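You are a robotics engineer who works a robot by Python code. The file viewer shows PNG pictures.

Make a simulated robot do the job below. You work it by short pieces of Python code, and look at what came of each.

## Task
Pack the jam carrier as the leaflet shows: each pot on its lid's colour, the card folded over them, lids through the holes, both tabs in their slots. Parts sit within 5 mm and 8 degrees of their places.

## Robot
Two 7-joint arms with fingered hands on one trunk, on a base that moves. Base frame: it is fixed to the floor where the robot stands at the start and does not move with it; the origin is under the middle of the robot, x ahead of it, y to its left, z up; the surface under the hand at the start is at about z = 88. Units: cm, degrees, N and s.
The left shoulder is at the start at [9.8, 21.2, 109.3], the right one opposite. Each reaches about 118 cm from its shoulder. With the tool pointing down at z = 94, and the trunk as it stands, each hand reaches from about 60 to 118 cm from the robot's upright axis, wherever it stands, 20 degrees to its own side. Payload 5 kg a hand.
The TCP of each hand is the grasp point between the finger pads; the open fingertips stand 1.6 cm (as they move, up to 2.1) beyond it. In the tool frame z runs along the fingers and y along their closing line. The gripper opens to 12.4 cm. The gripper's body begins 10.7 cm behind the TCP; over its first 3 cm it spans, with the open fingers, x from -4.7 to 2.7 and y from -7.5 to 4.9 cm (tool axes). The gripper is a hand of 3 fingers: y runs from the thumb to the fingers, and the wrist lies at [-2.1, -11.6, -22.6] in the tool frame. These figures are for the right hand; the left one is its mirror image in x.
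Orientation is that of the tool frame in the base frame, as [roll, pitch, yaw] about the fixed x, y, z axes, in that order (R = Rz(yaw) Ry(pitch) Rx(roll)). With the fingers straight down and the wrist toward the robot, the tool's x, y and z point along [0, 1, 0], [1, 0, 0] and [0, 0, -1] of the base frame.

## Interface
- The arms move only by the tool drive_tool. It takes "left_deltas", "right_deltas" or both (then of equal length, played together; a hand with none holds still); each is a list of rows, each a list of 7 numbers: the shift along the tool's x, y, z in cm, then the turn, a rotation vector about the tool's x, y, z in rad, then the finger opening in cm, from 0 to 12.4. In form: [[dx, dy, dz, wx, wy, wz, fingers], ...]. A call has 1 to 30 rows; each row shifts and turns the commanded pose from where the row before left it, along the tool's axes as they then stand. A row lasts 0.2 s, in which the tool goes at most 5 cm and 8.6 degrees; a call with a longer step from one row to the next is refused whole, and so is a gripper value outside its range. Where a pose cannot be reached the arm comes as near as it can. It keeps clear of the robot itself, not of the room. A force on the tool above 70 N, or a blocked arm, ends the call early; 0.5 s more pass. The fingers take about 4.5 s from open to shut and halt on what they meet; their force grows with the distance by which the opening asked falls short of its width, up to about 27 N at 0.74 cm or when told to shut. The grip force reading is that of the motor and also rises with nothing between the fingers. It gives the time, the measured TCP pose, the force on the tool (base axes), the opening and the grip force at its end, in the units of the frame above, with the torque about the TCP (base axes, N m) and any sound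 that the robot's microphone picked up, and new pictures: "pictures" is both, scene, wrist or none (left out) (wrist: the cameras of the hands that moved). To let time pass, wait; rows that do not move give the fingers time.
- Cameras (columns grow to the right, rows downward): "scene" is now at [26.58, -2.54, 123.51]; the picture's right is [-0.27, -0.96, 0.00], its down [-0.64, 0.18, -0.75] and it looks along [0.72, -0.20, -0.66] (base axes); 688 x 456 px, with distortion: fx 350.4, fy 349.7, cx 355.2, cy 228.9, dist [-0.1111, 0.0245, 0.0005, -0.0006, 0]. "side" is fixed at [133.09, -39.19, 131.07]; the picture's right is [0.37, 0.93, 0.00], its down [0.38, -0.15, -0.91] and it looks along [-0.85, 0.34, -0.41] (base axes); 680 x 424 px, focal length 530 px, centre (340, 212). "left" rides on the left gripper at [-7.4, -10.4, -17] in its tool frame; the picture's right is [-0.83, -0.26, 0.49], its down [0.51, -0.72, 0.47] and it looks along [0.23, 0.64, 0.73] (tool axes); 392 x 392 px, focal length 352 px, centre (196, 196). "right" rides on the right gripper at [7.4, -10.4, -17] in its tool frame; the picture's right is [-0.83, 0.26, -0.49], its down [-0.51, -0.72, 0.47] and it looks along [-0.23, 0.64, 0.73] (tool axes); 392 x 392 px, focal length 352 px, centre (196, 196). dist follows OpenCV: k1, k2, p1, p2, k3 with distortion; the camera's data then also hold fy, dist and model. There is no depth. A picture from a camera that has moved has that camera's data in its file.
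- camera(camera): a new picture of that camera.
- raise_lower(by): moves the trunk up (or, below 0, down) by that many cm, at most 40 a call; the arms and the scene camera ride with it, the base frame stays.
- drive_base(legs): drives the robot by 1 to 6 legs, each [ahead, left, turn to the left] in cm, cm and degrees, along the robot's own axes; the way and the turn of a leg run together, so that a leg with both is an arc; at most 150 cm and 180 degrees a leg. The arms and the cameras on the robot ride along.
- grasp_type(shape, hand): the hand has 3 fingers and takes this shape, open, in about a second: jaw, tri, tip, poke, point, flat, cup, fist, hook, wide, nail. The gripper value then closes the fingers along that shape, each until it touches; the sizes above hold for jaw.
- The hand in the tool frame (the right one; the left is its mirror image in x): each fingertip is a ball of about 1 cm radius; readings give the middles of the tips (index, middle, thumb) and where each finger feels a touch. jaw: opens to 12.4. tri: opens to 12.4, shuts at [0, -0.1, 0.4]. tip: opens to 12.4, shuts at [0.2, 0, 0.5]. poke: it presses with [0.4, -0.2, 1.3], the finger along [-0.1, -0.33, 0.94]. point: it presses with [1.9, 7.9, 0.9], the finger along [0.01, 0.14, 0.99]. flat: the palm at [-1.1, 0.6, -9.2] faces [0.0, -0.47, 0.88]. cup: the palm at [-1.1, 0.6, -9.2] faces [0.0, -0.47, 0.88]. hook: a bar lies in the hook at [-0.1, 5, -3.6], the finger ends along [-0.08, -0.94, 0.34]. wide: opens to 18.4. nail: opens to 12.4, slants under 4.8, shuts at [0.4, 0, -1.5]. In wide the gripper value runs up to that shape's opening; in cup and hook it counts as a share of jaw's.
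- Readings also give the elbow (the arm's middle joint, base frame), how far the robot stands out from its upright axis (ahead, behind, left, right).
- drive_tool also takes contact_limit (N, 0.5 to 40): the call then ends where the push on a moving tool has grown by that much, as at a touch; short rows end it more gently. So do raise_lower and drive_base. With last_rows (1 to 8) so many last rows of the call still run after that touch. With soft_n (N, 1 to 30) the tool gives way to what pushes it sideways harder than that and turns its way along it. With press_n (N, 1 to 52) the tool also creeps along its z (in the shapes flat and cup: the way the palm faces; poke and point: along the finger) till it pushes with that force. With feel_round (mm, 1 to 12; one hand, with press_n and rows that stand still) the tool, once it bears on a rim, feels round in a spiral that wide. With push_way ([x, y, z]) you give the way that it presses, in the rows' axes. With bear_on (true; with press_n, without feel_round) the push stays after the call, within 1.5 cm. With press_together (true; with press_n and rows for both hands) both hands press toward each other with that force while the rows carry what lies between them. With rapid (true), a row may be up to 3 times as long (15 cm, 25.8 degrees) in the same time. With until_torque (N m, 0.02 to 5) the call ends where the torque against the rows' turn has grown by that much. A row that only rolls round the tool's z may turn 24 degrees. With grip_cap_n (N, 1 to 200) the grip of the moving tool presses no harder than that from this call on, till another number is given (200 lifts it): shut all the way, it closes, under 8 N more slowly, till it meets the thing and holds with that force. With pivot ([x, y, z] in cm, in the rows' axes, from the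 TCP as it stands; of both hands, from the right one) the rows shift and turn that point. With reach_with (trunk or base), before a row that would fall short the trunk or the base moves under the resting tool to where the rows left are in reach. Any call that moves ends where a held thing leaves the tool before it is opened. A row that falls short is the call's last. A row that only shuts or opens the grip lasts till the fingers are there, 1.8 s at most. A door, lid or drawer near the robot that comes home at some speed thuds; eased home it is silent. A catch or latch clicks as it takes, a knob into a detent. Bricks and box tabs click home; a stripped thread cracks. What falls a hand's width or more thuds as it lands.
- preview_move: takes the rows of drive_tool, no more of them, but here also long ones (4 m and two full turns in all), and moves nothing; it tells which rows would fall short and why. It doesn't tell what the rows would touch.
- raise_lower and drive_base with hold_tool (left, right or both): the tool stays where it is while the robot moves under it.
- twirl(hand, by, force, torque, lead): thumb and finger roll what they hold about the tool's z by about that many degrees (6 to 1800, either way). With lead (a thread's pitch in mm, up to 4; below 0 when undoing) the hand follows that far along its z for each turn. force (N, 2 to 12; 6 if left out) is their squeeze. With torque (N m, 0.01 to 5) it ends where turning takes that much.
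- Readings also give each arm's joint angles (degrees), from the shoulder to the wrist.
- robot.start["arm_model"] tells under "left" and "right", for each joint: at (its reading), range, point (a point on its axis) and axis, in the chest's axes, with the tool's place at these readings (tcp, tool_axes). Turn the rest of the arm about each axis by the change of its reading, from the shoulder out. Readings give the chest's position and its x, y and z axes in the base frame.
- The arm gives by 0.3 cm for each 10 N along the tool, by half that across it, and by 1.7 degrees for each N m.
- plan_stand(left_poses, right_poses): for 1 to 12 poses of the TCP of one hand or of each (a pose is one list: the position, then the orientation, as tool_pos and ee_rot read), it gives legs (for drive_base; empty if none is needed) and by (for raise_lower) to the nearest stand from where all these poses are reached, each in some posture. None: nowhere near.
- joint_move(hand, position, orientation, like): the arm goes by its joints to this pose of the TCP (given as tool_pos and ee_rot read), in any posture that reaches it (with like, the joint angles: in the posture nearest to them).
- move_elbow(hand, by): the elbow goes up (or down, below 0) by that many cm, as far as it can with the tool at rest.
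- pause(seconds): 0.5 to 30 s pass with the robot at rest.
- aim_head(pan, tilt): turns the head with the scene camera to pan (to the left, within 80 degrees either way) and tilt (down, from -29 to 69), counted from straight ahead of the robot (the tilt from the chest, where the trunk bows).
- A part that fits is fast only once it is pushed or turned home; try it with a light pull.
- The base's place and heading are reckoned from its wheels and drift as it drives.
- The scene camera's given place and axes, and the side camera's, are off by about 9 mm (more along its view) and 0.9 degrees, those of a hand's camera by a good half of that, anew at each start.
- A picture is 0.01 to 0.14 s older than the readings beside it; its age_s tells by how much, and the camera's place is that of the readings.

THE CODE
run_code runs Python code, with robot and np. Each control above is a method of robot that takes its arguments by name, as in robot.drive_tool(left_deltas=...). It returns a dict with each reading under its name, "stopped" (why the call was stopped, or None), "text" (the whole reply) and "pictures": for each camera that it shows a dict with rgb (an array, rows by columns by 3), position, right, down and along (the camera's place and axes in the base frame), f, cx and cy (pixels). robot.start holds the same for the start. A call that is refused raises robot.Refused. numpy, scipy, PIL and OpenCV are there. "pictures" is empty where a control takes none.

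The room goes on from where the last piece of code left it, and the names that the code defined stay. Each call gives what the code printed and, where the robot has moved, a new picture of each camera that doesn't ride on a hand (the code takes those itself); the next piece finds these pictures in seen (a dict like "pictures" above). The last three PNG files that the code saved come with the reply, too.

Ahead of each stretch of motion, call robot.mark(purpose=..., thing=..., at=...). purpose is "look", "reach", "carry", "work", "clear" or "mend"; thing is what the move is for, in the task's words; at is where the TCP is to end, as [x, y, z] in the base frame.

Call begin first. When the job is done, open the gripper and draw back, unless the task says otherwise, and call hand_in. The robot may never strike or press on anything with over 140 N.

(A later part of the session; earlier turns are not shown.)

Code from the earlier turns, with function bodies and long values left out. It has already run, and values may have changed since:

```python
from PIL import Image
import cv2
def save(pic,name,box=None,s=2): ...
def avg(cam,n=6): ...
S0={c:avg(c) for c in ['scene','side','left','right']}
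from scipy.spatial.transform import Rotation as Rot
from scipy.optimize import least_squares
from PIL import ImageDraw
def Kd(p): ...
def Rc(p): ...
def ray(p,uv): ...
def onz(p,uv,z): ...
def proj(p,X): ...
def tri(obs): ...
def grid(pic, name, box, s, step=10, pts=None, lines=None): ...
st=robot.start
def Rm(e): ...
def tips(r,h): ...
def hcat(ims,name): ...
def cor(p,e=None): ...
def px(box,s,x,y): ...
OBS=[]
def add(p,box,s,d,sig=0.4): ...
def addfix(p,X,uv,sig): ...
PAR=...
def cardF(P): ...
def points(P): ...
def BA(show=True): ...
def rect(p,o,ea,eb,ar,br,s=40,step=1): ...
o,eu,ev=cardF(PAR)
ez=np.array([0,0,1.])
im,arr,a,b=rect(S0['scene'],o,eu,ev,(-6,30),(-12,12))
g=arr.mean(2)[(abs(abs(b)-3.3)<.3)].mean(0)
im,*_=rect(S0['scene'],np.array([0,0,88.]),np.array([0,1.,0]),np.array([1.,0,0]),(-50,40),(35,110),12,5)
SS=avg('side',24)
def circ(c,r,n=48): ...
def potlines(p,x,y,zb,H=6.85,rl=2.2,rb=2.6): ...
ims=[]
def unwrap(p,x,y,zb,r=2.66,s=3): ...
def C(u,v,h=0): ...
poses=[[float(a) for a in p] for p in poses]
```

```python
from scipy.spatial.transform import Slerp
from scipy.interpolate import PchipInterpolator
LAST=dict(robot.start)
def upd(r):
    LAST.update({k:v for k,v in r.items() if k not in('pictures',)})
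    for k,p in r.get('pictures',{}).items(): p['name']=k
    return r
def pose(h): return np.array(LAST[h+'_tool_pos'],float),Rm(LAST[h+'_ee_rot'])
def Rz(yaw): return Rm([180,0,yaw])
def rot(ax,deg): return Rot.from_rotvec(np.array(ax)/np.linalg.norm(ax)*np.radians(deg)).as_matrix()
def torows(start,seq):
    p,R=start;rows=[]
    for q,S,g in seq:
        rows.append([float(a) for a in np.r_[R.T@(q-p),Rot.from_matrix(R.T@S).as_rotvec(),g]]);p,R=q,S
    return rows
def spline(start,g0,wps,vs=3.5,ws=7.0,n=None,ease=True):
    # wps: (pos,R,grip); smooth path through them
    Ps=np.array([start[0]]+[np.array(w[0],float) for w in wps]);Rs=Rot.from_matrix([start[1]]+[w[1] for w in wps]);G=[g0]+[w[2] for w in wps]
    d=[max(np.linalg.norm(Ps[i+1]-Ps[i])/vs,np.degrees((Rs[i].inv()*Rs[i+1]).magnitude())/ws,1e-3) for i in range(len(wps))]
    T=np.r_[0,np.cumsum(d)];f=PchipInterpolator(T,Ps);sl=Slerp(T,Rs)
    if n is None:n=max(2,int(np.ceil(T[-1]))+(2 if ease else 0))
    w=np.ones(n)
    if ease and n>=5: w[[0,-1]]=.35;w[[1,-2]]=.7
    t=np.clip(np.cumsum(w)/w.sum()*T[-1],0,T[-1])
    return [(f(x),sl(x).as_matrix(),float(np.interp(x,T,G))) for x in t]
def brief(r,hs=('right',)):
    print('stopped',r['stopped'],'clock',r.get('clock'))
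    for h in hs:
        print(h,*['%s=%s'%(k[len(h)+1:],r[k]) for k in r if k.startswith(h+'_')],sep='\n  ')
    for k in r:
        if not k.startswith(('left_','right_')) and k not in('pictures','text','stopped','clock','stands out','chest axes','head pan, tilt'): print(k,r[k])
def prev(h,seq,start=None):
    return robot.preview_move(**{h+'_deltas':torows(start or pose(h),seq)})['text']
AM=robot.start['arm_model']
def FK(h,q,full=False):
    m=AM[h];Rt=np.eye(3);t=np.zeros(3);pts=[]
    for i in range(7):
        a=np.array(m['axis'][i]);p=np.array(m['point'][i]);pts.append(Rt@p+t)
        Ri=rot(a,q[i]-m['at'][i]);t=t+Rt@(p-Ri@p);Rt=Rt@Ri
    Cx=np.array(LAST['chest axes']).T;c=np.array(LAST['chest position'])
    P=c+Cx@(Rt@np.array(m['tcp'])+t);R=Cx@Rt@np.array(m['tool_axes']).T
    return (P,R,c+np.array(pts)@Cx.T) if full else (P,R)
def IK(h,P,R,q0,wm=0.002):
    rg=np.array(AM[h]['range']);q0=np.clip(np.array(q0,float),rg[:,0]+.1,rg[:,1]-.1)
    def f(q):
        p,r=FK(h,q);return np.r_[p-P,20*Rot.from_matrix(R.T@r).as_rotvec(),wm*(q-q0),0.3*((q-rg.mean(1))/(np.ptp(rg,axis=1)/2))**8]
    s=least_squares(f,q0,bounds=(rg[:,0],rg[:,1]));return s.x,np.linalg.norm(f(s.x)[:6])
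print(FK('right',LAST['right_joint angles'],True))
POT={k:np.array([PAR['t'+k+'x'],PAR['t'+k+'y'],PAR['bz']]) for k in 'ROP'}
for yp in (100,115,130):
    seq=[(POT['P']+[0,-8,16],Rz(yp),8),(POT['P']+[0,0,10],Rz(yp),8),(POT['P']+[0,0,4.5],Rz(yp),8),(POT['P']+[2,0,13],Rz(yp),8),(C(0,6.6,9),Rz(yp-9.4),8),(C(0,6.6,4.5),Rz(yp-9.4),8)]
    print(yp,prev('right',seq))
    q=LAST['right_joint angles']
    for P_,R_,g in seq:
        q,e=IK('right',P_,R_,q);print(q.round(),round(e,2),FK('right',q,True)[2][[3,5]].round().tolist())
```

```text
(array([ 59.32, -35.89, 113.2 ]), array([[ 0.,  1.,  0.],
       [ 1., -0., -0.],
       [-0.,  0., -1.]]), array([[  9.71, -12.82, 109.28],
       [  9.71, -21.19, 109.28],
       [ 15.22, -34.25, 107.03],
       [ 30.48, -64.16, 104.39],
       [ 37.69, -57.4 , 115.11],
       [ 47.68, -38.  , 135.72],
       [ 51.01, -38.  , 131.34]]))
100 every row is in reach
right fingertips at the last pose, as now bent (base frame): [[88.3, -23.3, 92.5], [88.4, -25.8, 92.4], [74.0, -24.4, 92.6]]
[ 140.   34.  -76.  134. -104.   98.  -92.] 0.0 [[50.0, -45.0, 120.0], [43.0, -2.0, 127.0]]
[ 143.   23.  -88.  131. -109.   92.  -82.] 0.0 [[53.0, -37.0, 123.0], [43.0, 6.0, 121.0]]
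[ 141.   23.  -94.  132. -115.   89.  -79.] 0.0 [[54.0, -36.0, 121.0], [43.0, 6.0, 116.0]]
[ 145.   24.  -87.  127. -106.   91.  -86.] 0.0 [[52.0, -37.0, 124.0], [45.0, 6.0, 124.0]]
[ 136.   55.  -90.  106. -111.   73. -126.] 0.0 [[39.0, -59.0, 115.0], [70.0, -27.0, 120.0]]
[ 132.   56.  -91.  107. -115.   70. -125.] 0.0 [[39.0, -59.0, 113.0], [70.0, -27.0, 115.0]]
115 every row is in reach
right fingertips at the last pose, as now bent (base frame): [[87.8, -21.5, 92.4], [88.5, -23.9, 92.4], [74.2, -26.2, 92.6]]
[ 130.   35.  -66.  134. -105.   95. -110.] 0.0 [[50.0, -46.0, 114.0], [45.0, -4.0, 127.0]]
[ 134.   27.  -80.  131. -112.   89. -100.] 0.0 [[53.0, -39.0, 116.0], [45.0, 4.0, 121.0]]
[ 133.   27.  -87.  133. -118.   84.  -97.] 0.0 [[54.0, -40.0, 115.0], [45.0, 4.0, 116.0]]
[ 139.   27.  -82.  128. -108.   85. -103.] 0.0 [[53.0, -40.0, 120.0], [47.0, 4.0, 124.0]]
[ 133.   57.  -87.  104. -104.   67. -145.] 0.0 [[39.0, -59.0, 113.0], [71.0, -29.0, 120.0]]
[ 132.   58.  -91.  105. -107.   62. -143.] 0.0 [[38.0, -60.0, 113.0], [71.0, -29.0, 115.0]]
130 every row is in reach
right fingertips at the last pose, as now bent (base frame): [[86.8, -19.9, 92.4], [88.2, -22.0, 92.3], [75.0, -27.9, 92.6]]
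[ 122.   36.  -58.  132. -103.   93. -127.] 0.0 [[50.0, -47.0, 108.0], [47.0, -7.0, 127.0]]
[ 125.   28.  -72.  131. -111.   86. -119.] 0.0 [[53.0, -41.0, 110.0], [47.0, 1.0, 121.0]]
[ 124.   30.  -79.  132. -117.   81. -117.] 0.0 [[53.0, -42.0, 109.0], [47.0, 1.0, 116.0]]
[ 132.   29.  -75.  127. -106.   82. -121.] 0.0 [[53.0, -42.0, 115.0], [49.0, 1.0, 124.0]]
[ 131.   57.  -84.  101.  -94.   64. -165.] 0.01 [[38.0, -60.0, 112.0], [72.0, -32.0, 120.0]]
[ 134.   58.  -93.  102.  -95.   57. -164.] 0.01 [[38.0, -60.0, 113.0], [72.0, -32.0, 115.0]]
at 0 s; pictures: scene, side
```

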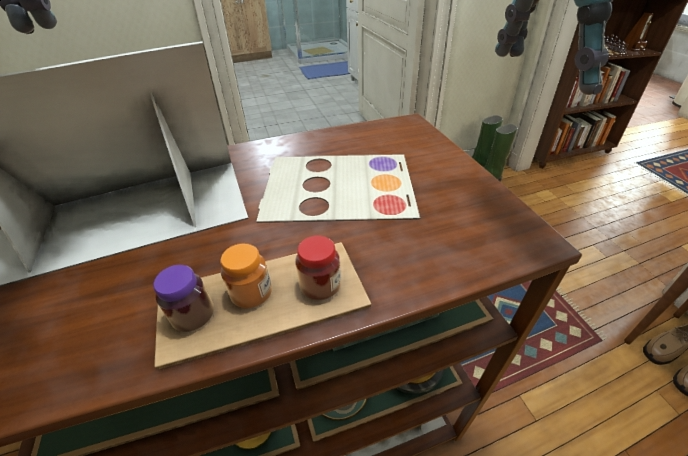

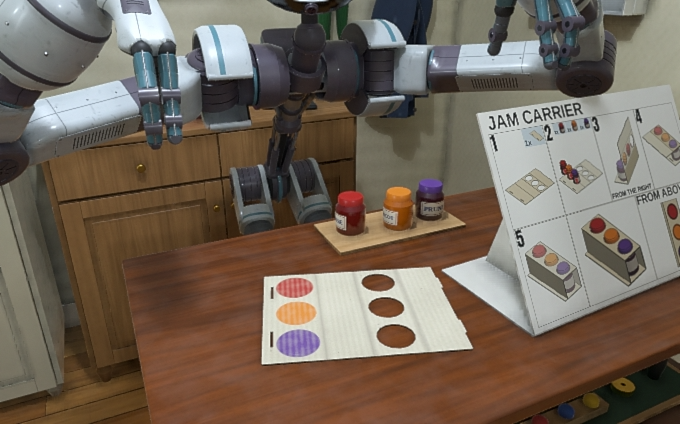

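```python
def chk(h,seq,q=None):
    print(prev(h,seq))
    q=q if q is not None else LAST[h+'_joint angles']
    for P_,R_,g in seq:
        q,e=IK(h,P_,R_,q);print('  ',q.round(),round(e,2),FK(h,q,True)[2][[3,5]].round().tolist())
for k,v,dy,yp in (('O',0,73.6,70),('R',-6.6,84.6,60)):
    seq=[(POT[k]+[0,0,10],Rz(yp),8),(POT[k]+[0,0,4.5],Rz(yp),8),(POT[k]+[2,0,10],Rz(yp),8),(C(0,v,9),Rz(yp+dy),8),(C(0,v,4.5),Rz(yp+dy),8)]
    print(k);chk('right',seq)
H1=C(3.38,0,-.125)
def fold1(th,d,v,off=0): # point on straight card at distance d from crease 1, off along inner normal
    a=np.radians(th);return H1+v*ev+d*(np.cos(a)*eu+np.sin(a)*ez)+off*(-np.sin(a)*eu+np.cos(a)*ez)
seq=[(fold1(th,9.35,-3.3),rot(ev,l)@Rz(74.6),1) for th,l in[(0,0),(30,20),(60,40),(90,55)]]
print([s[1][:,2] for s in seq]);chk('right',seq)
```

```text
O
right hand would fall short: row 4, 5 (row 4: joint 7 at its end (1 is at the shoulder); short by 3.4 cm and 9.0 degrees; another posture of the arm reaches the last pose; with reach_with the robot looks for a place from which the rows are in reach)
right fingertips at the last pose, as now bent (base frame): [[78.3, -16.3, 92.4], [80.4, -17.7, 92.3], [70.5, -28.3, 92.6]]
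   [ 149.   25.  -94.  131. -101.  101.  -57.] 0.0 [[51.0, -38.0, 127.0], [44.0, 5.0, 121.0]]
   [ 150.   24. -102.  132. -105.   96.  -53.] 0.0 [[51.0, -37.0, 127.0], [44.0, 5.0, 116.0]]
   [ 152.   25.  -98.  129. -101.   98.  -59.] 0.0 [[50.0, -38.0, 129.0], [46.0, 5.0, 121.0]]
   [ 136.   61.  -90.  111.  -90.   60. -172.] 4.11 [[35.0, -61.0, 114.0], [66.0, -30.0, 120.0]]
   [ 146.   61. -108.  112.  -90.   49. -172.] 3.91 [[35.0, -61.0, 118.0], [66.0, -30.0, 115.0]]
R
right hand would fall short: row 4, 5 (row 4: joint 7 at its end (1 is at the shoulder); short by 1.4 cm and 7.0 degrees; another posture of the arm reaches the last pose; with reach_with the robot looks for a place from which the rows are in reach)
right fingertips at the last pose, as now bent (base frame): [[71.8, -14.5, 92.4], [73.9, -15.8, 92.3], [64.3, -26.7, 92.6]]
   [153.  35. -97. 137. -98. 104. -52.] 0.01 [[47.0, -46.0, 128.0], [43.0, -2.0, 121.0]]
   [ 152.   33. -105.  139. -103.   99.  -48.] 0.01 [[48.0, -44.0, 127.0], [43.0, -2.0, 116.0]]
   [ 155.   35. -100.  134.  -98.  101.  -54.] 0.0 [[46.0, -46.0, 129.0], [45.0, -2.0, 121.0]]
   [ 125.   64.  -75.  118.  -90.   67. -172.] 2.76 [[34.0, -63.0, 110.0], [61.0, -29.0, 120.0]]
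   [ 141.   65. -100.  120.  -90.   54. -172.] 2.67 [[33.0, -63.0, 115.0], [61.0, -29.0, 115.0]]
[array([ 0., -0., -1.]), array([ 0.09,  0.33, -0.94]), array([ 0.17,  0.62, -0.77]), array([ 0.22,  0.79, -0.57])]
every row is in reach
right fingertips at the last pose, as now bent (base frame): [[79.6, -19.5, 98.0], [79.3, -20.8, 95.9], [65.6, -16.3, 97.4]]
   [ 117.   40.  -78.  116. -130.   97.  -95.] 0.0 [[48.0, -49.0, 104.0], [63.0, -8.0, 111.0]]
   [ 116.   51.  -73.  121. -126.   80.  -89.] 0.0 [[42.0, -56.0, 105.0], [61.0, -17.0, 113.0]]
   [ 110.   63.  -68.  125. -123.   59.  -84.] 0.0 [[34.0, -62.0, 104.0], [58.0, -26.0, 112.0]]
   [ 104.   74.  -66.  126. -121.   38.  -81.] 0.0 [[26.0, -66.0, 104.0], [56.0, -34.0, 109.0]]
at 0 s; pictures: scene, side
```

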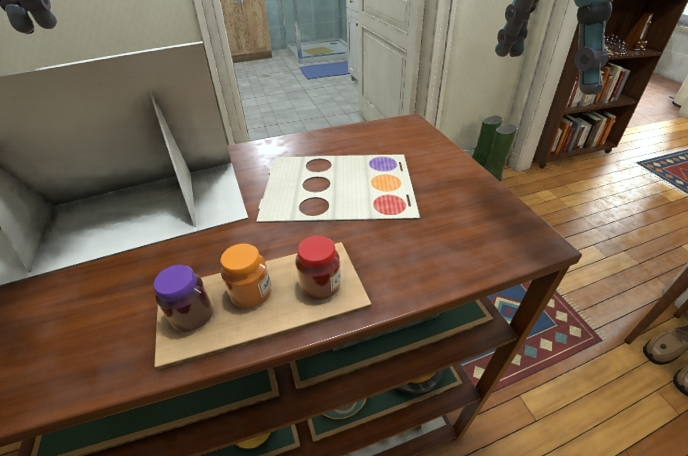

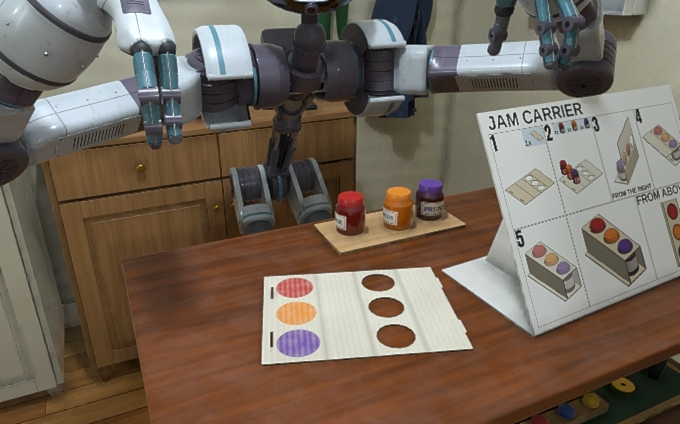

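```python
for k,v,dy,yp in (('R',-6.6,84.6,42),('O',0,73.6,51)):
    seq=[(POT[k]+[0,0,10],Rz(yp),8),(POT[k]+[0,0,4.5],Rz(yp),8),(POT[k]+[2,0,13],Rz(yp),8),(C(0,v,9),Rz(yp+dy),8),(C(0,v,4.5),Rz(yp+dy),8)]
    print(k);chk('right',seq)
```

```text
R
every row is in reach
right fingertips at the last pose, as now bent (base frame): [[73.6, -15.8, 92.4], [75.2, -17.8, 92.3], [62.7, -25.1, 92.6]]
   [ 157.   30. -102.  133.  -88.  106.  -35.] 0.01 [[47.0, -42.0, 131.0], [45.0, 1.0, 121.0]]
   [ 156.   28. -109.  134.  -92.  101.  -31.] 0.0 [[48.0, -40.0, 130.0], [45.0, 1.0, 116.0]]
   [ 160.   30. -102.  129.  -87.  105.  -40.] 0.0 [[46.0, -42.0, 133.0], [47.0, 1.0, 124.0]]
   [ 140.   65.  -93.  120.  -92.   61. -159.] 0.01 [[32.0, -63.0, 115.0], [60.0, -29.0, 120.0]]
   [ 138.   66.  -96.  121.  -96.   57. -158.] 0.01 [[32.0, -63.0, 114.0], [60.0, -29.0, 115.0]]
O
every row is in reach
right fingertips at the last pose, as now bent (base frame): [[80.1, -17.7, 92.4], [81.6, -19.7, 92.3], [68.9, -26.6, 92.6]]
   [ 155.   20. -100.  126.  -90.  104.  -40.] 0.0 [[50.0, -34.0, 131.0], [45.0, 9.0, 121.0]]
   [ 154.   18. -106.  128.  -94.   99.  -36.] 0.0 [[51.0, -33.0, 130.0], [45.0, 9.0, 116.0]]
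   [ 158.   20. -100.  123.  -89.  103.  -44.] 0.0 [[49.0, -35.0, 133.0], [47.0, 9.0, 124.0]]
   [ 139.   62.  -93.  110.  -91.   60. -163.] 0.01 [[35.0, -62.0, 115.0], [66.0, -31.0, 120.0]]
   [ 137.   62.  -97.  111.  -94.   56. -162.] 0.01 [[35.0, -62.0, 114.0], [66.0, -31.0, 115.0]]
at 0 s; pictures: scene, side
```

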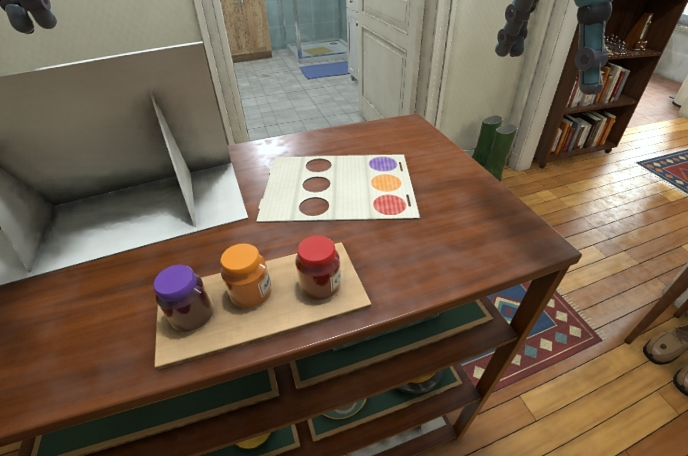

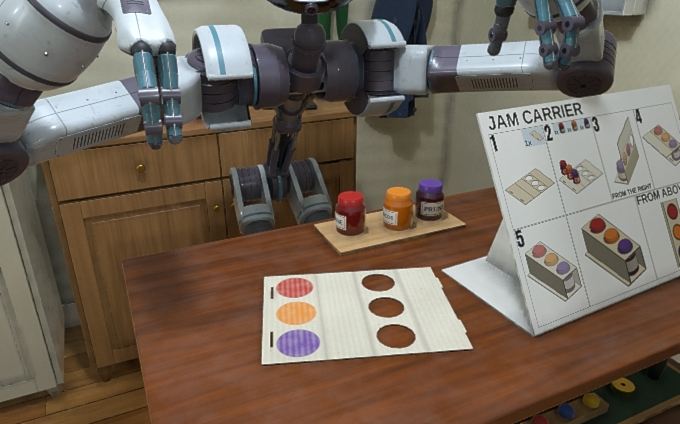

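```python
GR={'right':12.4,'left':12.4}
def run(h,seq,start=None,**kw):
    r=upd(robot.drive_tool(**{h+'_deltas':torows(start or pose(h),seq)},**kw));GR[h]=seq[-1][2];return r
def go(h,wps,vs=3.5,ws=7.0,n=None,**kw):
    return run(h,spline(pose(h),GR[h],wps,vs,ws,n),**kw)
def mark(p,t,at): robot.mark(purpose=p,thing=t,at=[float(a) for a in at])
def snap(cams=('scene','side','right'),n=3):
    d={}
    for c in cams: d[c]=avg(c,n);d[c]['name']=c
    return d
OFF=np.array([-.35,.1,0])
Rg=Rz(42);G=POT['R']-Rg@OFF
mark('reach','red pot',G+[0,0,4.5])
seq=spline(pose('right'),12.4,[(G+[0,-5,13],Rz(48),8),(G+[0,0,10],Rg,7.6)])
t=prev('right',seq);print(t)
if t.startswith('every'):
    r=run('right',seq);brief(r)
    S1=snap();TT1=tips(LAST,'right')
    p=S1['right'];L=sum([potlines(p,*POT[k]) for k in 'ROP'],[])
    grid(p,'a.png',(0,0,392,392),3,20,pts=proj(cor(p),TT1),lines=L)
    p=S1['side'];grid(p,'b.png',(280,100,460,260),6,10,pts=proj(cor(p),TT1))
```

```text
every row is in reach
right fingertips at the last pose, as now bent (base frame): [[60.1, -10.2, 98.3], [58.3, -11.9, 98.2], [49.9, -0.2, 98.4]]
stopped None clock 2.8
right
  tool_pos=[54.54, -5.51, 98.45]
  ee_rot=[179.6, -0.2, 42.1]
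  force=[0.7, 0.9, 0.0]
  torque=[0.01, 0.0, -0.01]
  width=7.5
  grasp_force=0.0
  shape=jaw
  fingertips=[[0.77, 4.72, 0.45], [-1.42, 4.79, 0.47], [-0.05, -4.76, 0.38]]
  joint angles=[153.1, 29.6, -98.9, 132.5, -89.6, 109.5, -34.6]
  elbow=[48.37, -41.31, 128.71]
right joints allow a turn about the tool's z of [230.0, -110.0]
trunk travel left (down, up) [-28.2, 28.1]
robot x, y, heading [0.02, 0.09, 0.3]
chest position [8.1, -0.01, 110.5]
at 3 s; pictures: scene, side, a.png, b.png
```

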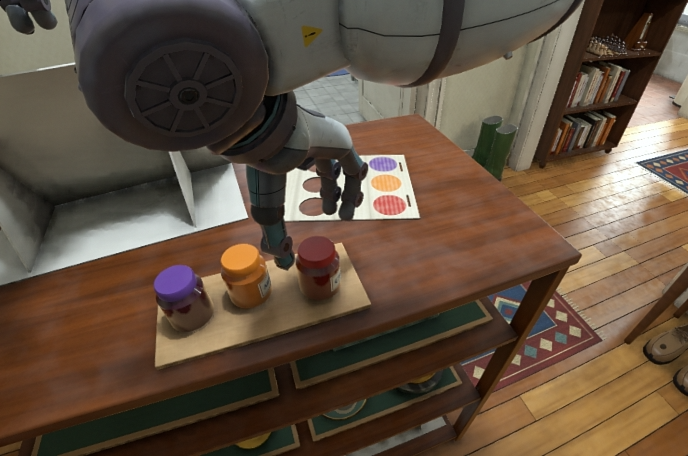

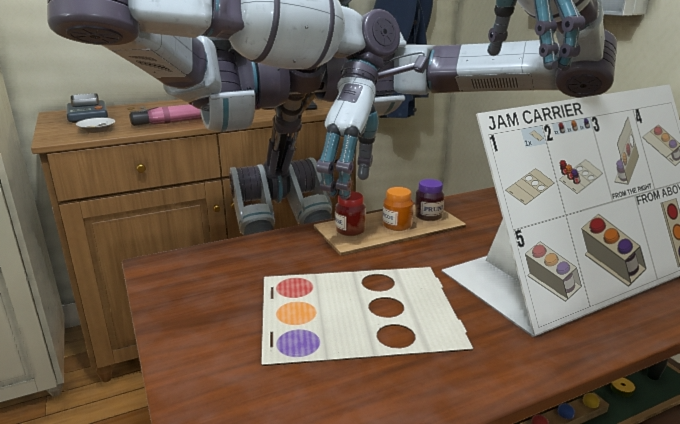

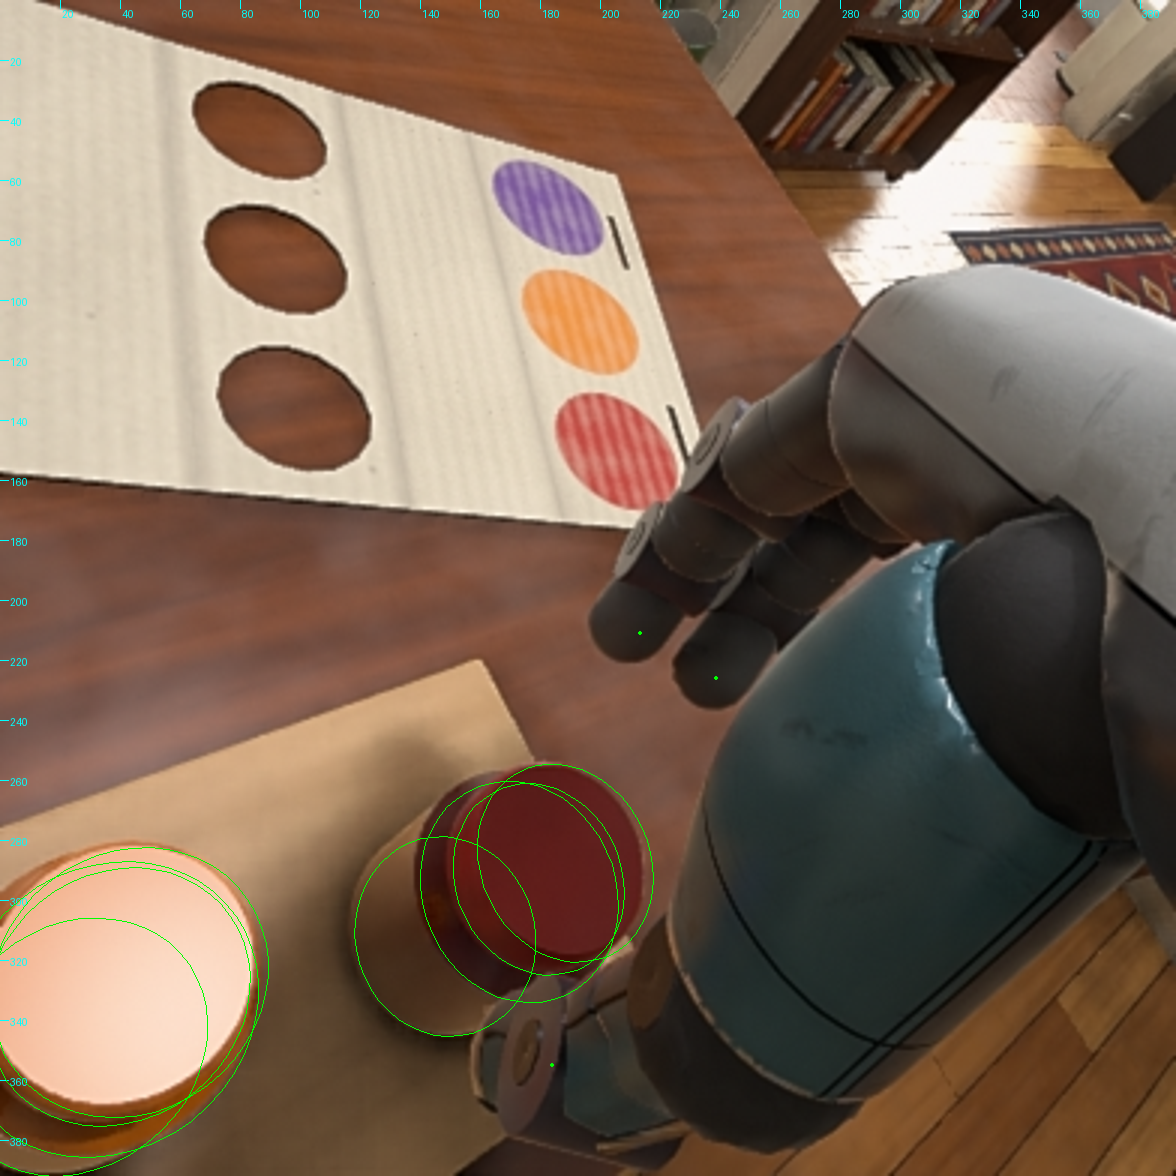

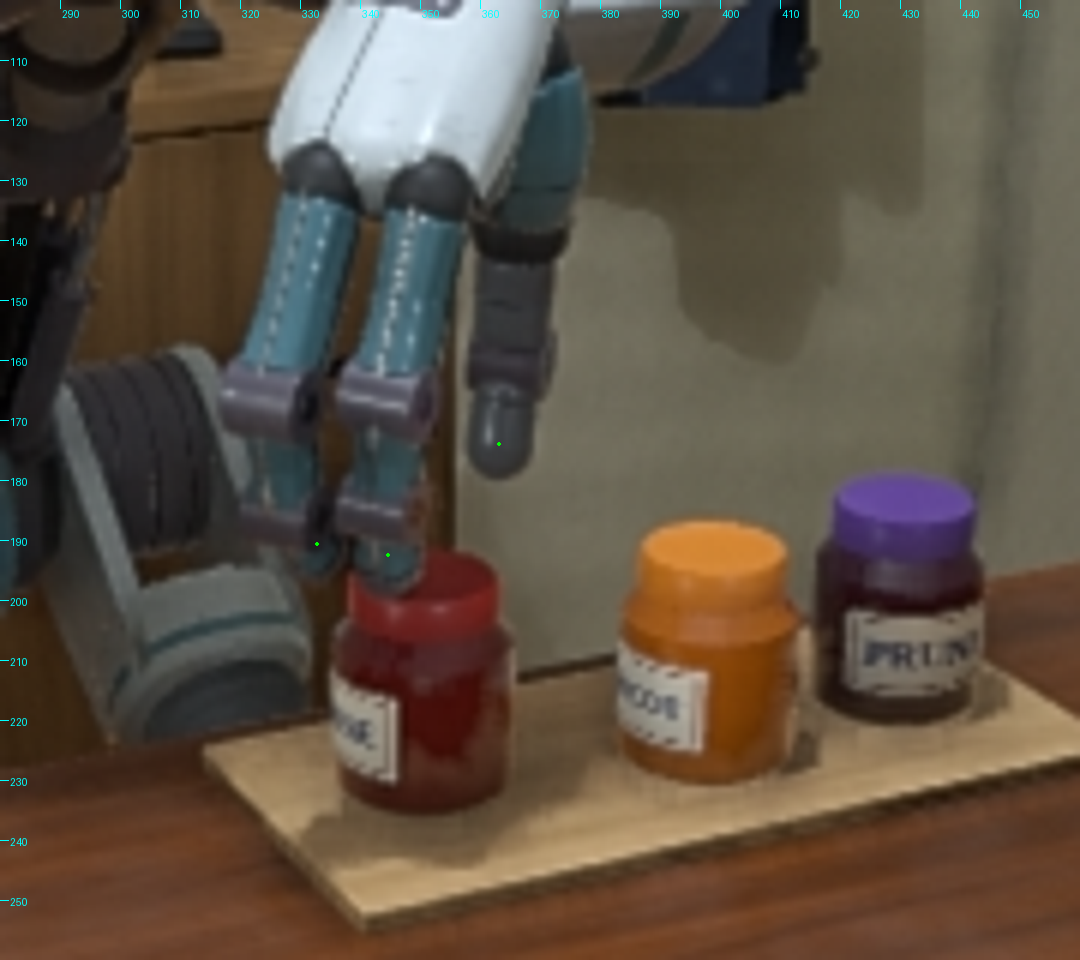

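```python
from scipy.ndimage import map_coordinates, gaussian_filter1d
def samp(p,q,X):
    sh=X.shape[:-1];uv=proj(q,X.reshape(-1,3))-.5
    return np.stack([map_coordinates(p['rgb'][...,c].astype(float),[uv[:,1],uv[:,0]],order=1,cval=np.nan) for c in range(3)],-1).reshape(sh+(3,))
def fitcirc(p,c,r,w=.45,az=None,fixr=False,it=2):
    q=cor(p);c=np.array(c,float)
    for _ in range(it):
        t=np.radians(np.arange(0,360,5) if az is None else np.array(az));d=np.c_[np.cos(t),np.sin(t),0*t];rr=np.arange(r-w,r+w,.02)
        V=samp(p,q,c+rr[None,:,None]*d[:,None,:]);ok=~np.isnan(V).any((1,2));V=V[ok];d=d[ok]
        g=np.linalg.norm(gaussian_filter1d(V,3,axis=1,order=1),axis=2);e=c+rr[g.argmax(1)][:,None]*d
        s=least_squares(lambda x:np.r_[np.linalg.norm(e[:,:2]-x[:2],axis=1)-(r if fixr else x[2]),1e-3*(x[2]-r)],[c[0],c[1],r],loss='cauchy',f_scale=.04)
        c[:2]=s.x[:2]
    return c,s.x[2],float(np.mean(abs(s.fun)<.06)),proj(q,c)[0]
D=points(PAR)
def auto(p,keys,sig=.3):
    global OBS
    D=points(PAR)
    for k in keys:
        c,r_,q_,uv=fitcirc(p,D[k],{'d':2.77,'h':2.52,'t':2.2}[k[0]])
        print(p['name'],k,(c-D[k])[:2],round(r_,2),round(q_,2))
        if q_>.6:
            OBS=[ob for ob in OBS if not(ob[0] is p and ob[1]==k)];OBS.append((p,k,uv,sig))
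K6=['dR','dO','dP','hR','hO','hP']
auto(S0['scene'],K6);auto(S0['side'],K6);auto(S0['right'],['dR','dO','dP','hP'],.5);auto(S1['right'],K6,.5)
add(S1['right'],(0,0),3,dict(B=(617,175),b1=(481,659),s2a=(627,268),s2b=(612,216),s1b=(671,406)),.7)
for k in 'RO': print(fitcirc(S1['right'],D['t'+k],2.15))
add(S1['right'],(0,0),3,dict(tR=(556,858)),1.5)
S1['side']['name']='side'
for i,xy in enumerate([(387,560),(322,546),(499,446)]): addfix(S0['side'],TT1[i],px((280,100),6,*xy),1.0)
BA();o,eu,ev=cardF(PAR)
grid(S1['scene'],'a.png',(240,150,400,300),6,10,pts=proj(cor(S1['scene']),TT1));
Rt=pose('right');print(Rt[1].T@(S1['right']['position']-Rt[0]),Rt[1].T@Rc(S1['right']))
R0=Rm(st['right_ee_rot']);print(R0.T@(S0['right']['position']-st['right_tool_pos']),R0.T@Rc(S0['right']))
```

```text
scene dR [ 0. -0.] 2.8 0.75
scene dO [-0.04  0.01] 2.78 0.84
scene dP [0.   0.01] 2.77 0.68
scene hR [-0.03  0.02] 2.55 0.88
scene hO [-0.07  0.03] 2.53 0.88
scene hP [-0.04  0.02] 2.54 0.85
side dR [ 0.   -0.01] 2.77 0.85
side dO [ 0.   -0.01] 2.78 0.96
side dP [-0.02 -0.  ] 2.78 0.93
side hR [ 0.04 -0.03] 2.51 0.92
side hO [ 0.04 -0.03] 2.51 0.9
side hP [ 0.01 -0.01] 2.52 0.97
right dR [ 0.   -0.02] 2.79 0.91
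right dO [ 0.   -0.03] 2.79 1.0
right dP [ 0.01 -0.03] 2.79 0.95
right hP [ 0.02 -0.05] 2.53 0.94
right dR [ 0.08 -0.08] 2.82 0.77
right dO [ 0.12 -0.12] 2.81 0.97
right dP [ 0.16 -0.17] 2.8 0.88
right hR [0.11 0.01] 2.54 1.0
right hO [ 0.1  -0.02] 2.54 1.0
right hP [ 0.12 -0.07] 2.54 1.0
(array([54.63, -5.68, 95.51]), np.float64(2.108644155324268), 0.7808219178082192, array([187.51, 285.23]))
(array([55.95,  3.22, 95.51]), np.float64(2.1039849514514515), 1.0, array([ 42.68, 322.66]))
{'scene': array([-0.19,  0.2 , -1.91, -0.08,  0.47,  1.06]), 'side': array([-0.13, -0.04, -1.34, -0.42, -0.08,  0.11]), 'left': array([ 0.31,  0.03, -0.52,  0.14,  0.21,  0.13]), 'right': array([ 0.15, -0.02,  0.02, -0.01, -0.79, -0.12])}
cx 74.76±0.06, cy -22.55±0.06, cz 88.34±0.08, cyaw -15.50±0.13, W 20.40±0.07, uA -4.62±0.03, uD 21.91±0.06, us -3.38±0.02, sv 5.49±0.02, sl 1.63±0.02, pitch 6.59±0.02, uh 12.74±0.03, bz 88.72±0.09, tz 95.55±0.08, b0x 49.73±0.10, b0y -11.15±0.09, b1x 61.63±0.08, b1y -10.54±0.07, b2x 48.32±0.11, b2y 14.67±0.12, b3x 60.08±0.13, b3y 15.27±0.11, tRx 54.57±0.09, tRy -5.78±0.08, tOx 55.83±0.10, tOy 3.09±0.08, tPx 54.44±0.10, tPy 10.49±0.09, Lx 76.44±0.14, Ly 3.04±0.11, Lz 114.46±0.11
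rms 0.4672165565743104
[  7.64 -10.18 -17.13] [[-0.83 -0.51 -0.23]
 [ 0.26 -0.72  0.64]
 [-0.49  0.47  0.73]]
[  7.34 -10.31 -16.96] [[-0.83 -0.51 -0.23]
 [ 0.26 -0.72  0.64]
 [-0.49  0.47  0.73]]
at 3 s; pictures: a.png
```

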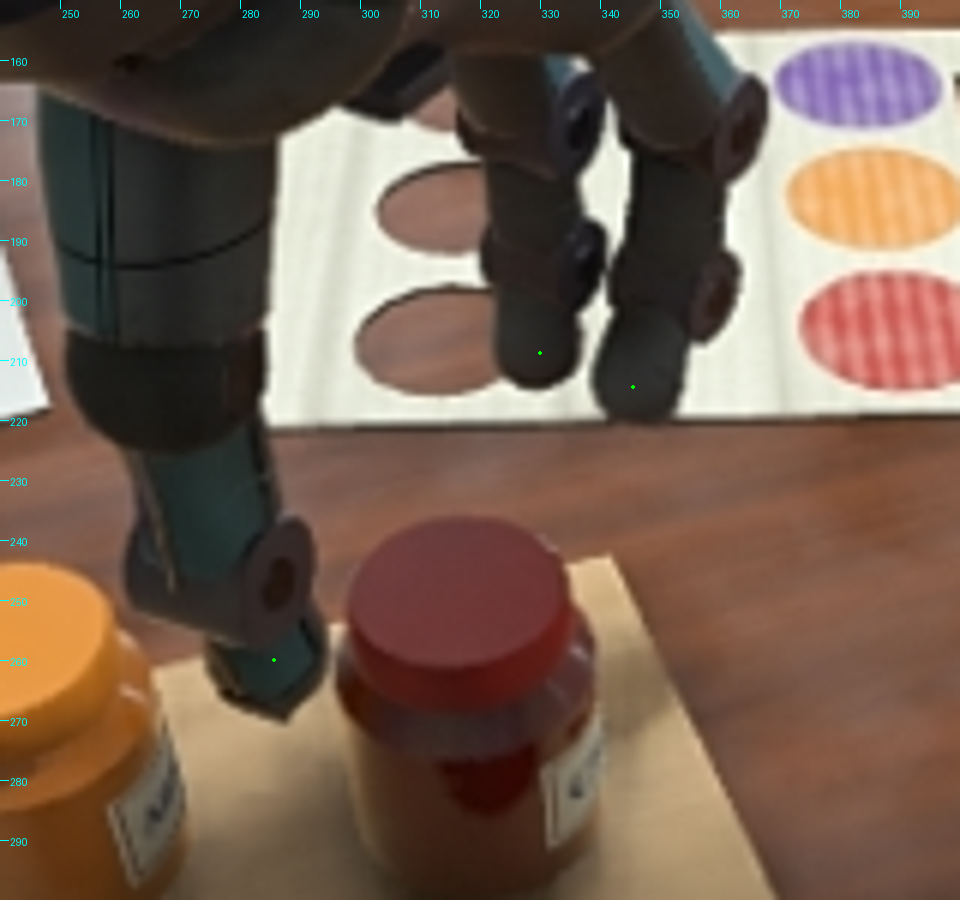

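```python
for i,xy in enumerate([(538,347),(638,381),(268,660)]): addfix(S1['scene'],TT1[i]+[0,0,.1],px((240,150),6,*xy),1.5)
BA(False);o,eu,ev=cardF(PAR)
MOUNT={}
for h in('left','right'):
    R0=Rm(st[h+'_ee_rot']);MOUNT[h]=(R0.T@(S0[h]['position']-st[h+'_tool_pos']),R0.T@Rc(S0[h]))
def campose(p):
    t,M=MOUNT[p['name']];R=Rc(p)@M.T;return p['position']-R@t,R
def eul(R): return Rot.from_matrix(R).as_euler('xyz',degrees=True)
CMD={'right':(seq[-1][0],seq[-1][1]),'left':pose('left')}
a_=campose(S1['right']);print('cmd',CMD['right'][0],'settled',a_[0],eul(a_[1]))
def run(h,seq,**kw):
    r=upd(robot.drive_tool(**{h+'_deltas':torows(CMD[h],seq)},**kw));GR[h]=seq[-1][2]
    CMD[h]=(np.array(seq[-1][0]),seq[-1][1]) if not r['stopped'] and 'press_n' not in kw else pose(h)
    return r
def go(h,wps,vs=3.5,ws=7.0,n=None,**kw):
    return run(h,spline(CMD[h],GR[h],wps,vs,ws,n),**kw)
def prev(h,seq): return robot.preview_move(**{h+'_deltas':torows(CMD[h],seq)})['text']
def grip(h,g,n=1,**kw): return run(h,[(CMD[h][0],CMD[h][1],g)]*n,**kw)
POT={k:np.array([PAR['t'+k+'x'],PAR['t'+k+'y'],PAR['bz']]) for k in 'ROP'}
OFF=np.array([-.3,.1,0]);G=POT['R']-Rg@OFF
mark('reach','red pot',G+[0,0,4.2])
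r=go('right',[(G+[0,0,4.2],Rg,7.2)],vs=2);print(CMD['right'][0]);brief(r)
if not r['stopped']:
    r=grip('right',0,grip_cap_n=12);print(r['text'])
S2=snap();a_=campose(S2['right']);print(a_[0],eul(a_[1]))
hcat([grid(S2['right'],None,(100,150,330,392),3),grid(S2['side'],None,(310,170,400,250),6,lines=potlines(S2['side'],*POT['R'])),grid(S2['scene'],None,(260,210,380,330),4,lines=potlines(S2['scene'],*POT['R']))],'a.png')
```

```text
cmd [54.71 -5.48 98.67] settled [54.77 -5.38 98.6 ] [179.71  -0.22  41.82]
[54.73 -5.52 92.92]
stopped None clock 4.1
right
  tool_pos=[54.54, -5.67, 92.92]
  ee_rot=[179.7, -0.2, 42.2]
  force=[-0.2, -0.3, 0.1]
  torque=[0.0, -0.01, 0.02]
  width=7.22
  grasp_force=0.1
  shape=jaw
  fingertips=[[0.84, 4.46, 0.49], [-1.57, 4.65, 0.53], [0.08, -4.75, 0.42]]
  joint angles=[150.5, 28.4, -104.3, 134.2, -94.7, 106.0, -31.0]
  elbow=[50.07, -40.94, 126.79]
right joints allow a turn about the tool's z of [230.0, -110.0]
trunk travel left (down, up) [-28.2, 28.1]
robot x, y, heading [0.02, 0.09, 0.3]
chest position [8.12, -0.04, 110.43]
clock: 5.9
left_tool_pos: [65.1, 18.94, 119.89]
left_ee_rot: [-179.9, 0.0, 89.9]
left_force: [0.3, -0.5, 0.3]
left_mean force: [0.03, -0.08, -0.08]
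left_torque: [0.0, 0.01, -0.01]
left_width: 12.36
left_grasp_force: 0.1
left_shape: jaw
left_fingertips: [[-0.94, 7.13, 0.42], [1.59, 7.12, 0.45], [-0.04, -7.21, 0.25]]
left_joint angles: [128.8, 45.4, -46.4, 115.9, 75.3, -115.2, 58.1]
left_elbow: [45.28, 53.64, 113.71]
right_tool_pos: [54.54, -5.67, 92.97]
right_ee_rot: [179.7, -0.2, 42.2]
right_force: [-0.1, 0.2, 0.6]
right_mean force: [0.17, -0.02, -0.12]
right_torque: [0.04, 0.02, -0.03]
right_width: 4.6
right_grasp_force: 11.7
right_shape: jaw
right_fingertips: [[0.95, 3.26, 0.43], [-1.56, 3.06, 0.5], [-0.04, -3.57, 0.24]]
right_touch: [[0.71, 2.59, 0.48], [-1.27, 2.38, 0.58], [-0.05, -2.72, 0.39]]
right_joint angles: [150.5, 28.5, -104.3, 134.3, -94.7, 106.0, -31.0]
right_elbow: [49.85, -40.97, 126.56]
right joints allow a turn about the tool's z of: [230.0, -110.0]
trunk travel left (down, up): [-28.2, 28.1]
robot x, y, heading: [0.02, 0.09, 0.3]
stands out: [74.7, 29.6, 62.9, 49.0]
chest position: [8.1, -0.02, 110.43]
chest axes: [[0.8108, 0.0, -0.5854], [0.0, 1.0, 0.0], [0.5854, 0.0, 0.8108]]
head pan, tilt: [-15.8, 41.6]
[54.72 -5.5  92.78] [179.79  -0.4   41.96]
at 6 s; pictures: scene, side, a.png
```

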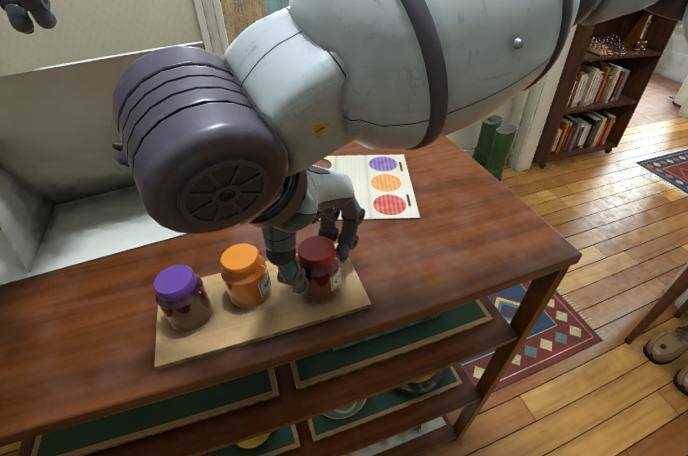

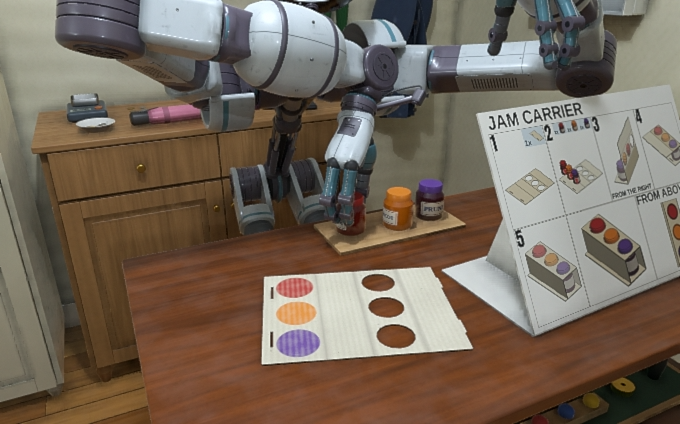

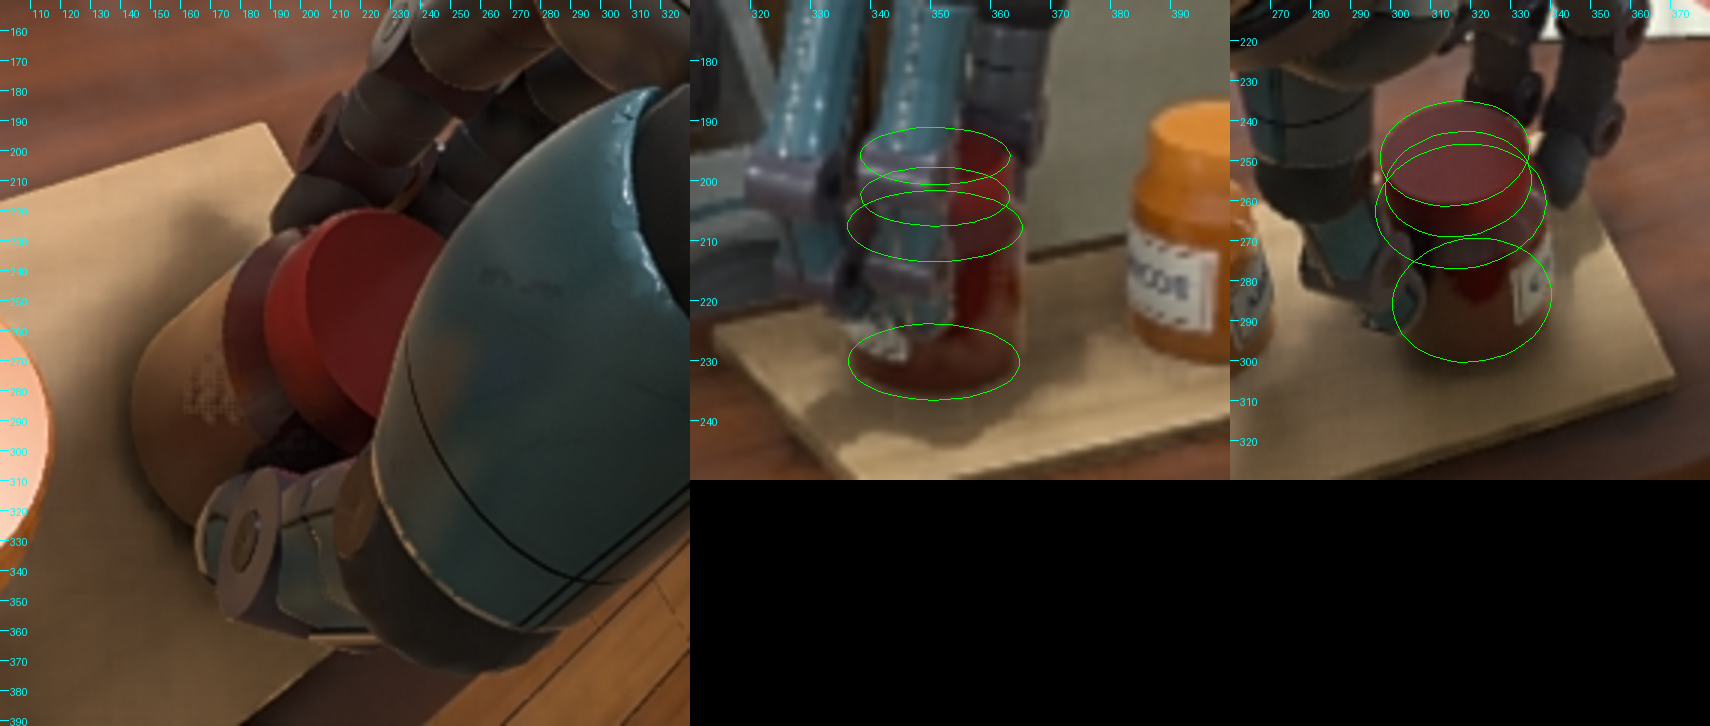

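```python
VV={'R':-PAR['pitch'],'O':0,'P':PAR['pitch']}
Rp=Rz(42+84.5);T=C(0,VV['R'],4.2)-Rp@OFF
mark('carry','red pot',T)
seq=spline(CMD['right'],0,[(G+[0.3,-.3,8.5],Rg,0),(T+[-1,1,5],Rz(121),0),(T+[0,0,.8],Rp,0)],vs=2.5)
t=prev('right',seq);print(len(seq),t)
if t.startswith('every'):
    r=run('right',seq);brief(r)
    S3=snap();a_=campose(S3['right']);print(CMD['right'][0],a_[0],eul(a_[1]))
def potview(S,X,name='a.png'):
    ims=[]
    for c,w,s in(('right',100,3),('side',40,7),('scene',35,8)):
        u,v=proj(cor(S[c]),X+[0,0,3.5])[0].astype(int)
        ims.append(grid(S[c],None,(u-w,v-w,u+w,v+w),s,lines=potlines(S[c],*X,rl=2.18,rb=2.62)+[proj(cor(S[c]),circ((X[0],X[1],PAR['cz']),2.78))]))
    hcat(ims,name)
potview(S3,C(0,VV['R'],.8))
```

```text
17 every row is in reach
right fingertips at the last pose, as now bent (base frame): [[70.2, -18.0, 92.9], [71.6, -20.1, 92.9], [65.3, -22.8, 93.1]]
stopped None clock 9.7
right
  tool_pos=[68.24, -20.83, 93.25]
  ee_rot=[179.7, 0.2, 126.5]
  force=[-1.3, -1.0, -0.6]
  torque=[0.02, 0.0, 0.0]
  width=4.36
  grasp_force=12.0
  shape=jaw
  fingertips=[[0.87, 2.83, 0.49], [-1.61, 3.18, 0.52], [0.05, -3.46, 0.46]]
  touch=[[0.48, 2.26, 0.46], [-1.35, 2.52, 0.48], [-0.17, -2.66, 0.5]]
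  joint angles=[140.1, 66.1, -98.2, 121.4, -96.0, 56.2, -157.5]
  elbow=[31.95, -63.39, 114.62]
right joints allow a turn about the tool's z of [340.0, -10.0]
trunk travel left (down, up) [-28.2, 28.1]
robot x, y, heading [0.02, 0.09, 0.3]
chest position [8.11, -0.04, 110.47]
[ 68.16 -20.61  93.34] [ 68.17 -20.77  93.29] [179.98   0.07 126.38]
at 10 s; pictures: scene, side, a.png
```

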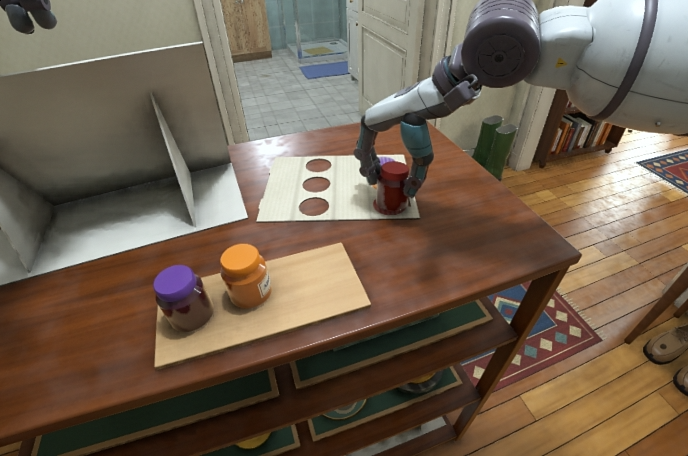

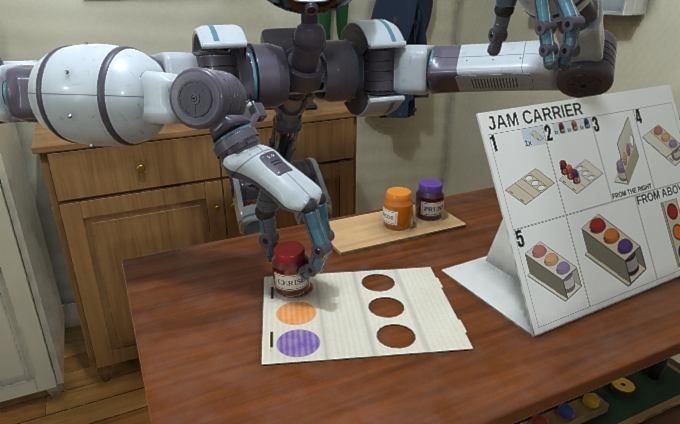

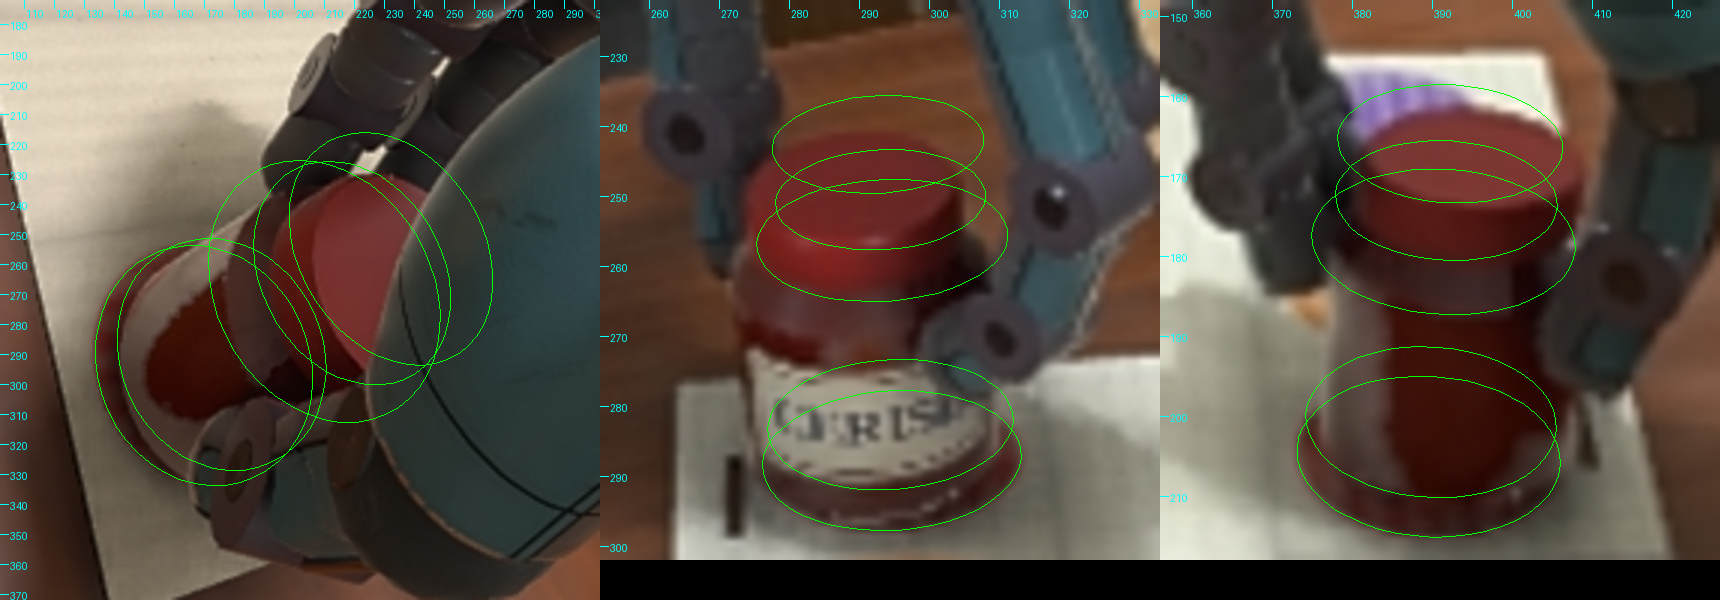

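```python
S3=snap(n=5)
grid(S3['right'],'a.png',(120,200,260,345),7)
grid(S3['side'],'b.png',(258,232,325,305),14)
grid(S3['scene'],'c.png',(362,152,422,222),14);
```

```text
at 10 s; pictures: a.png, b.png, c.png
```

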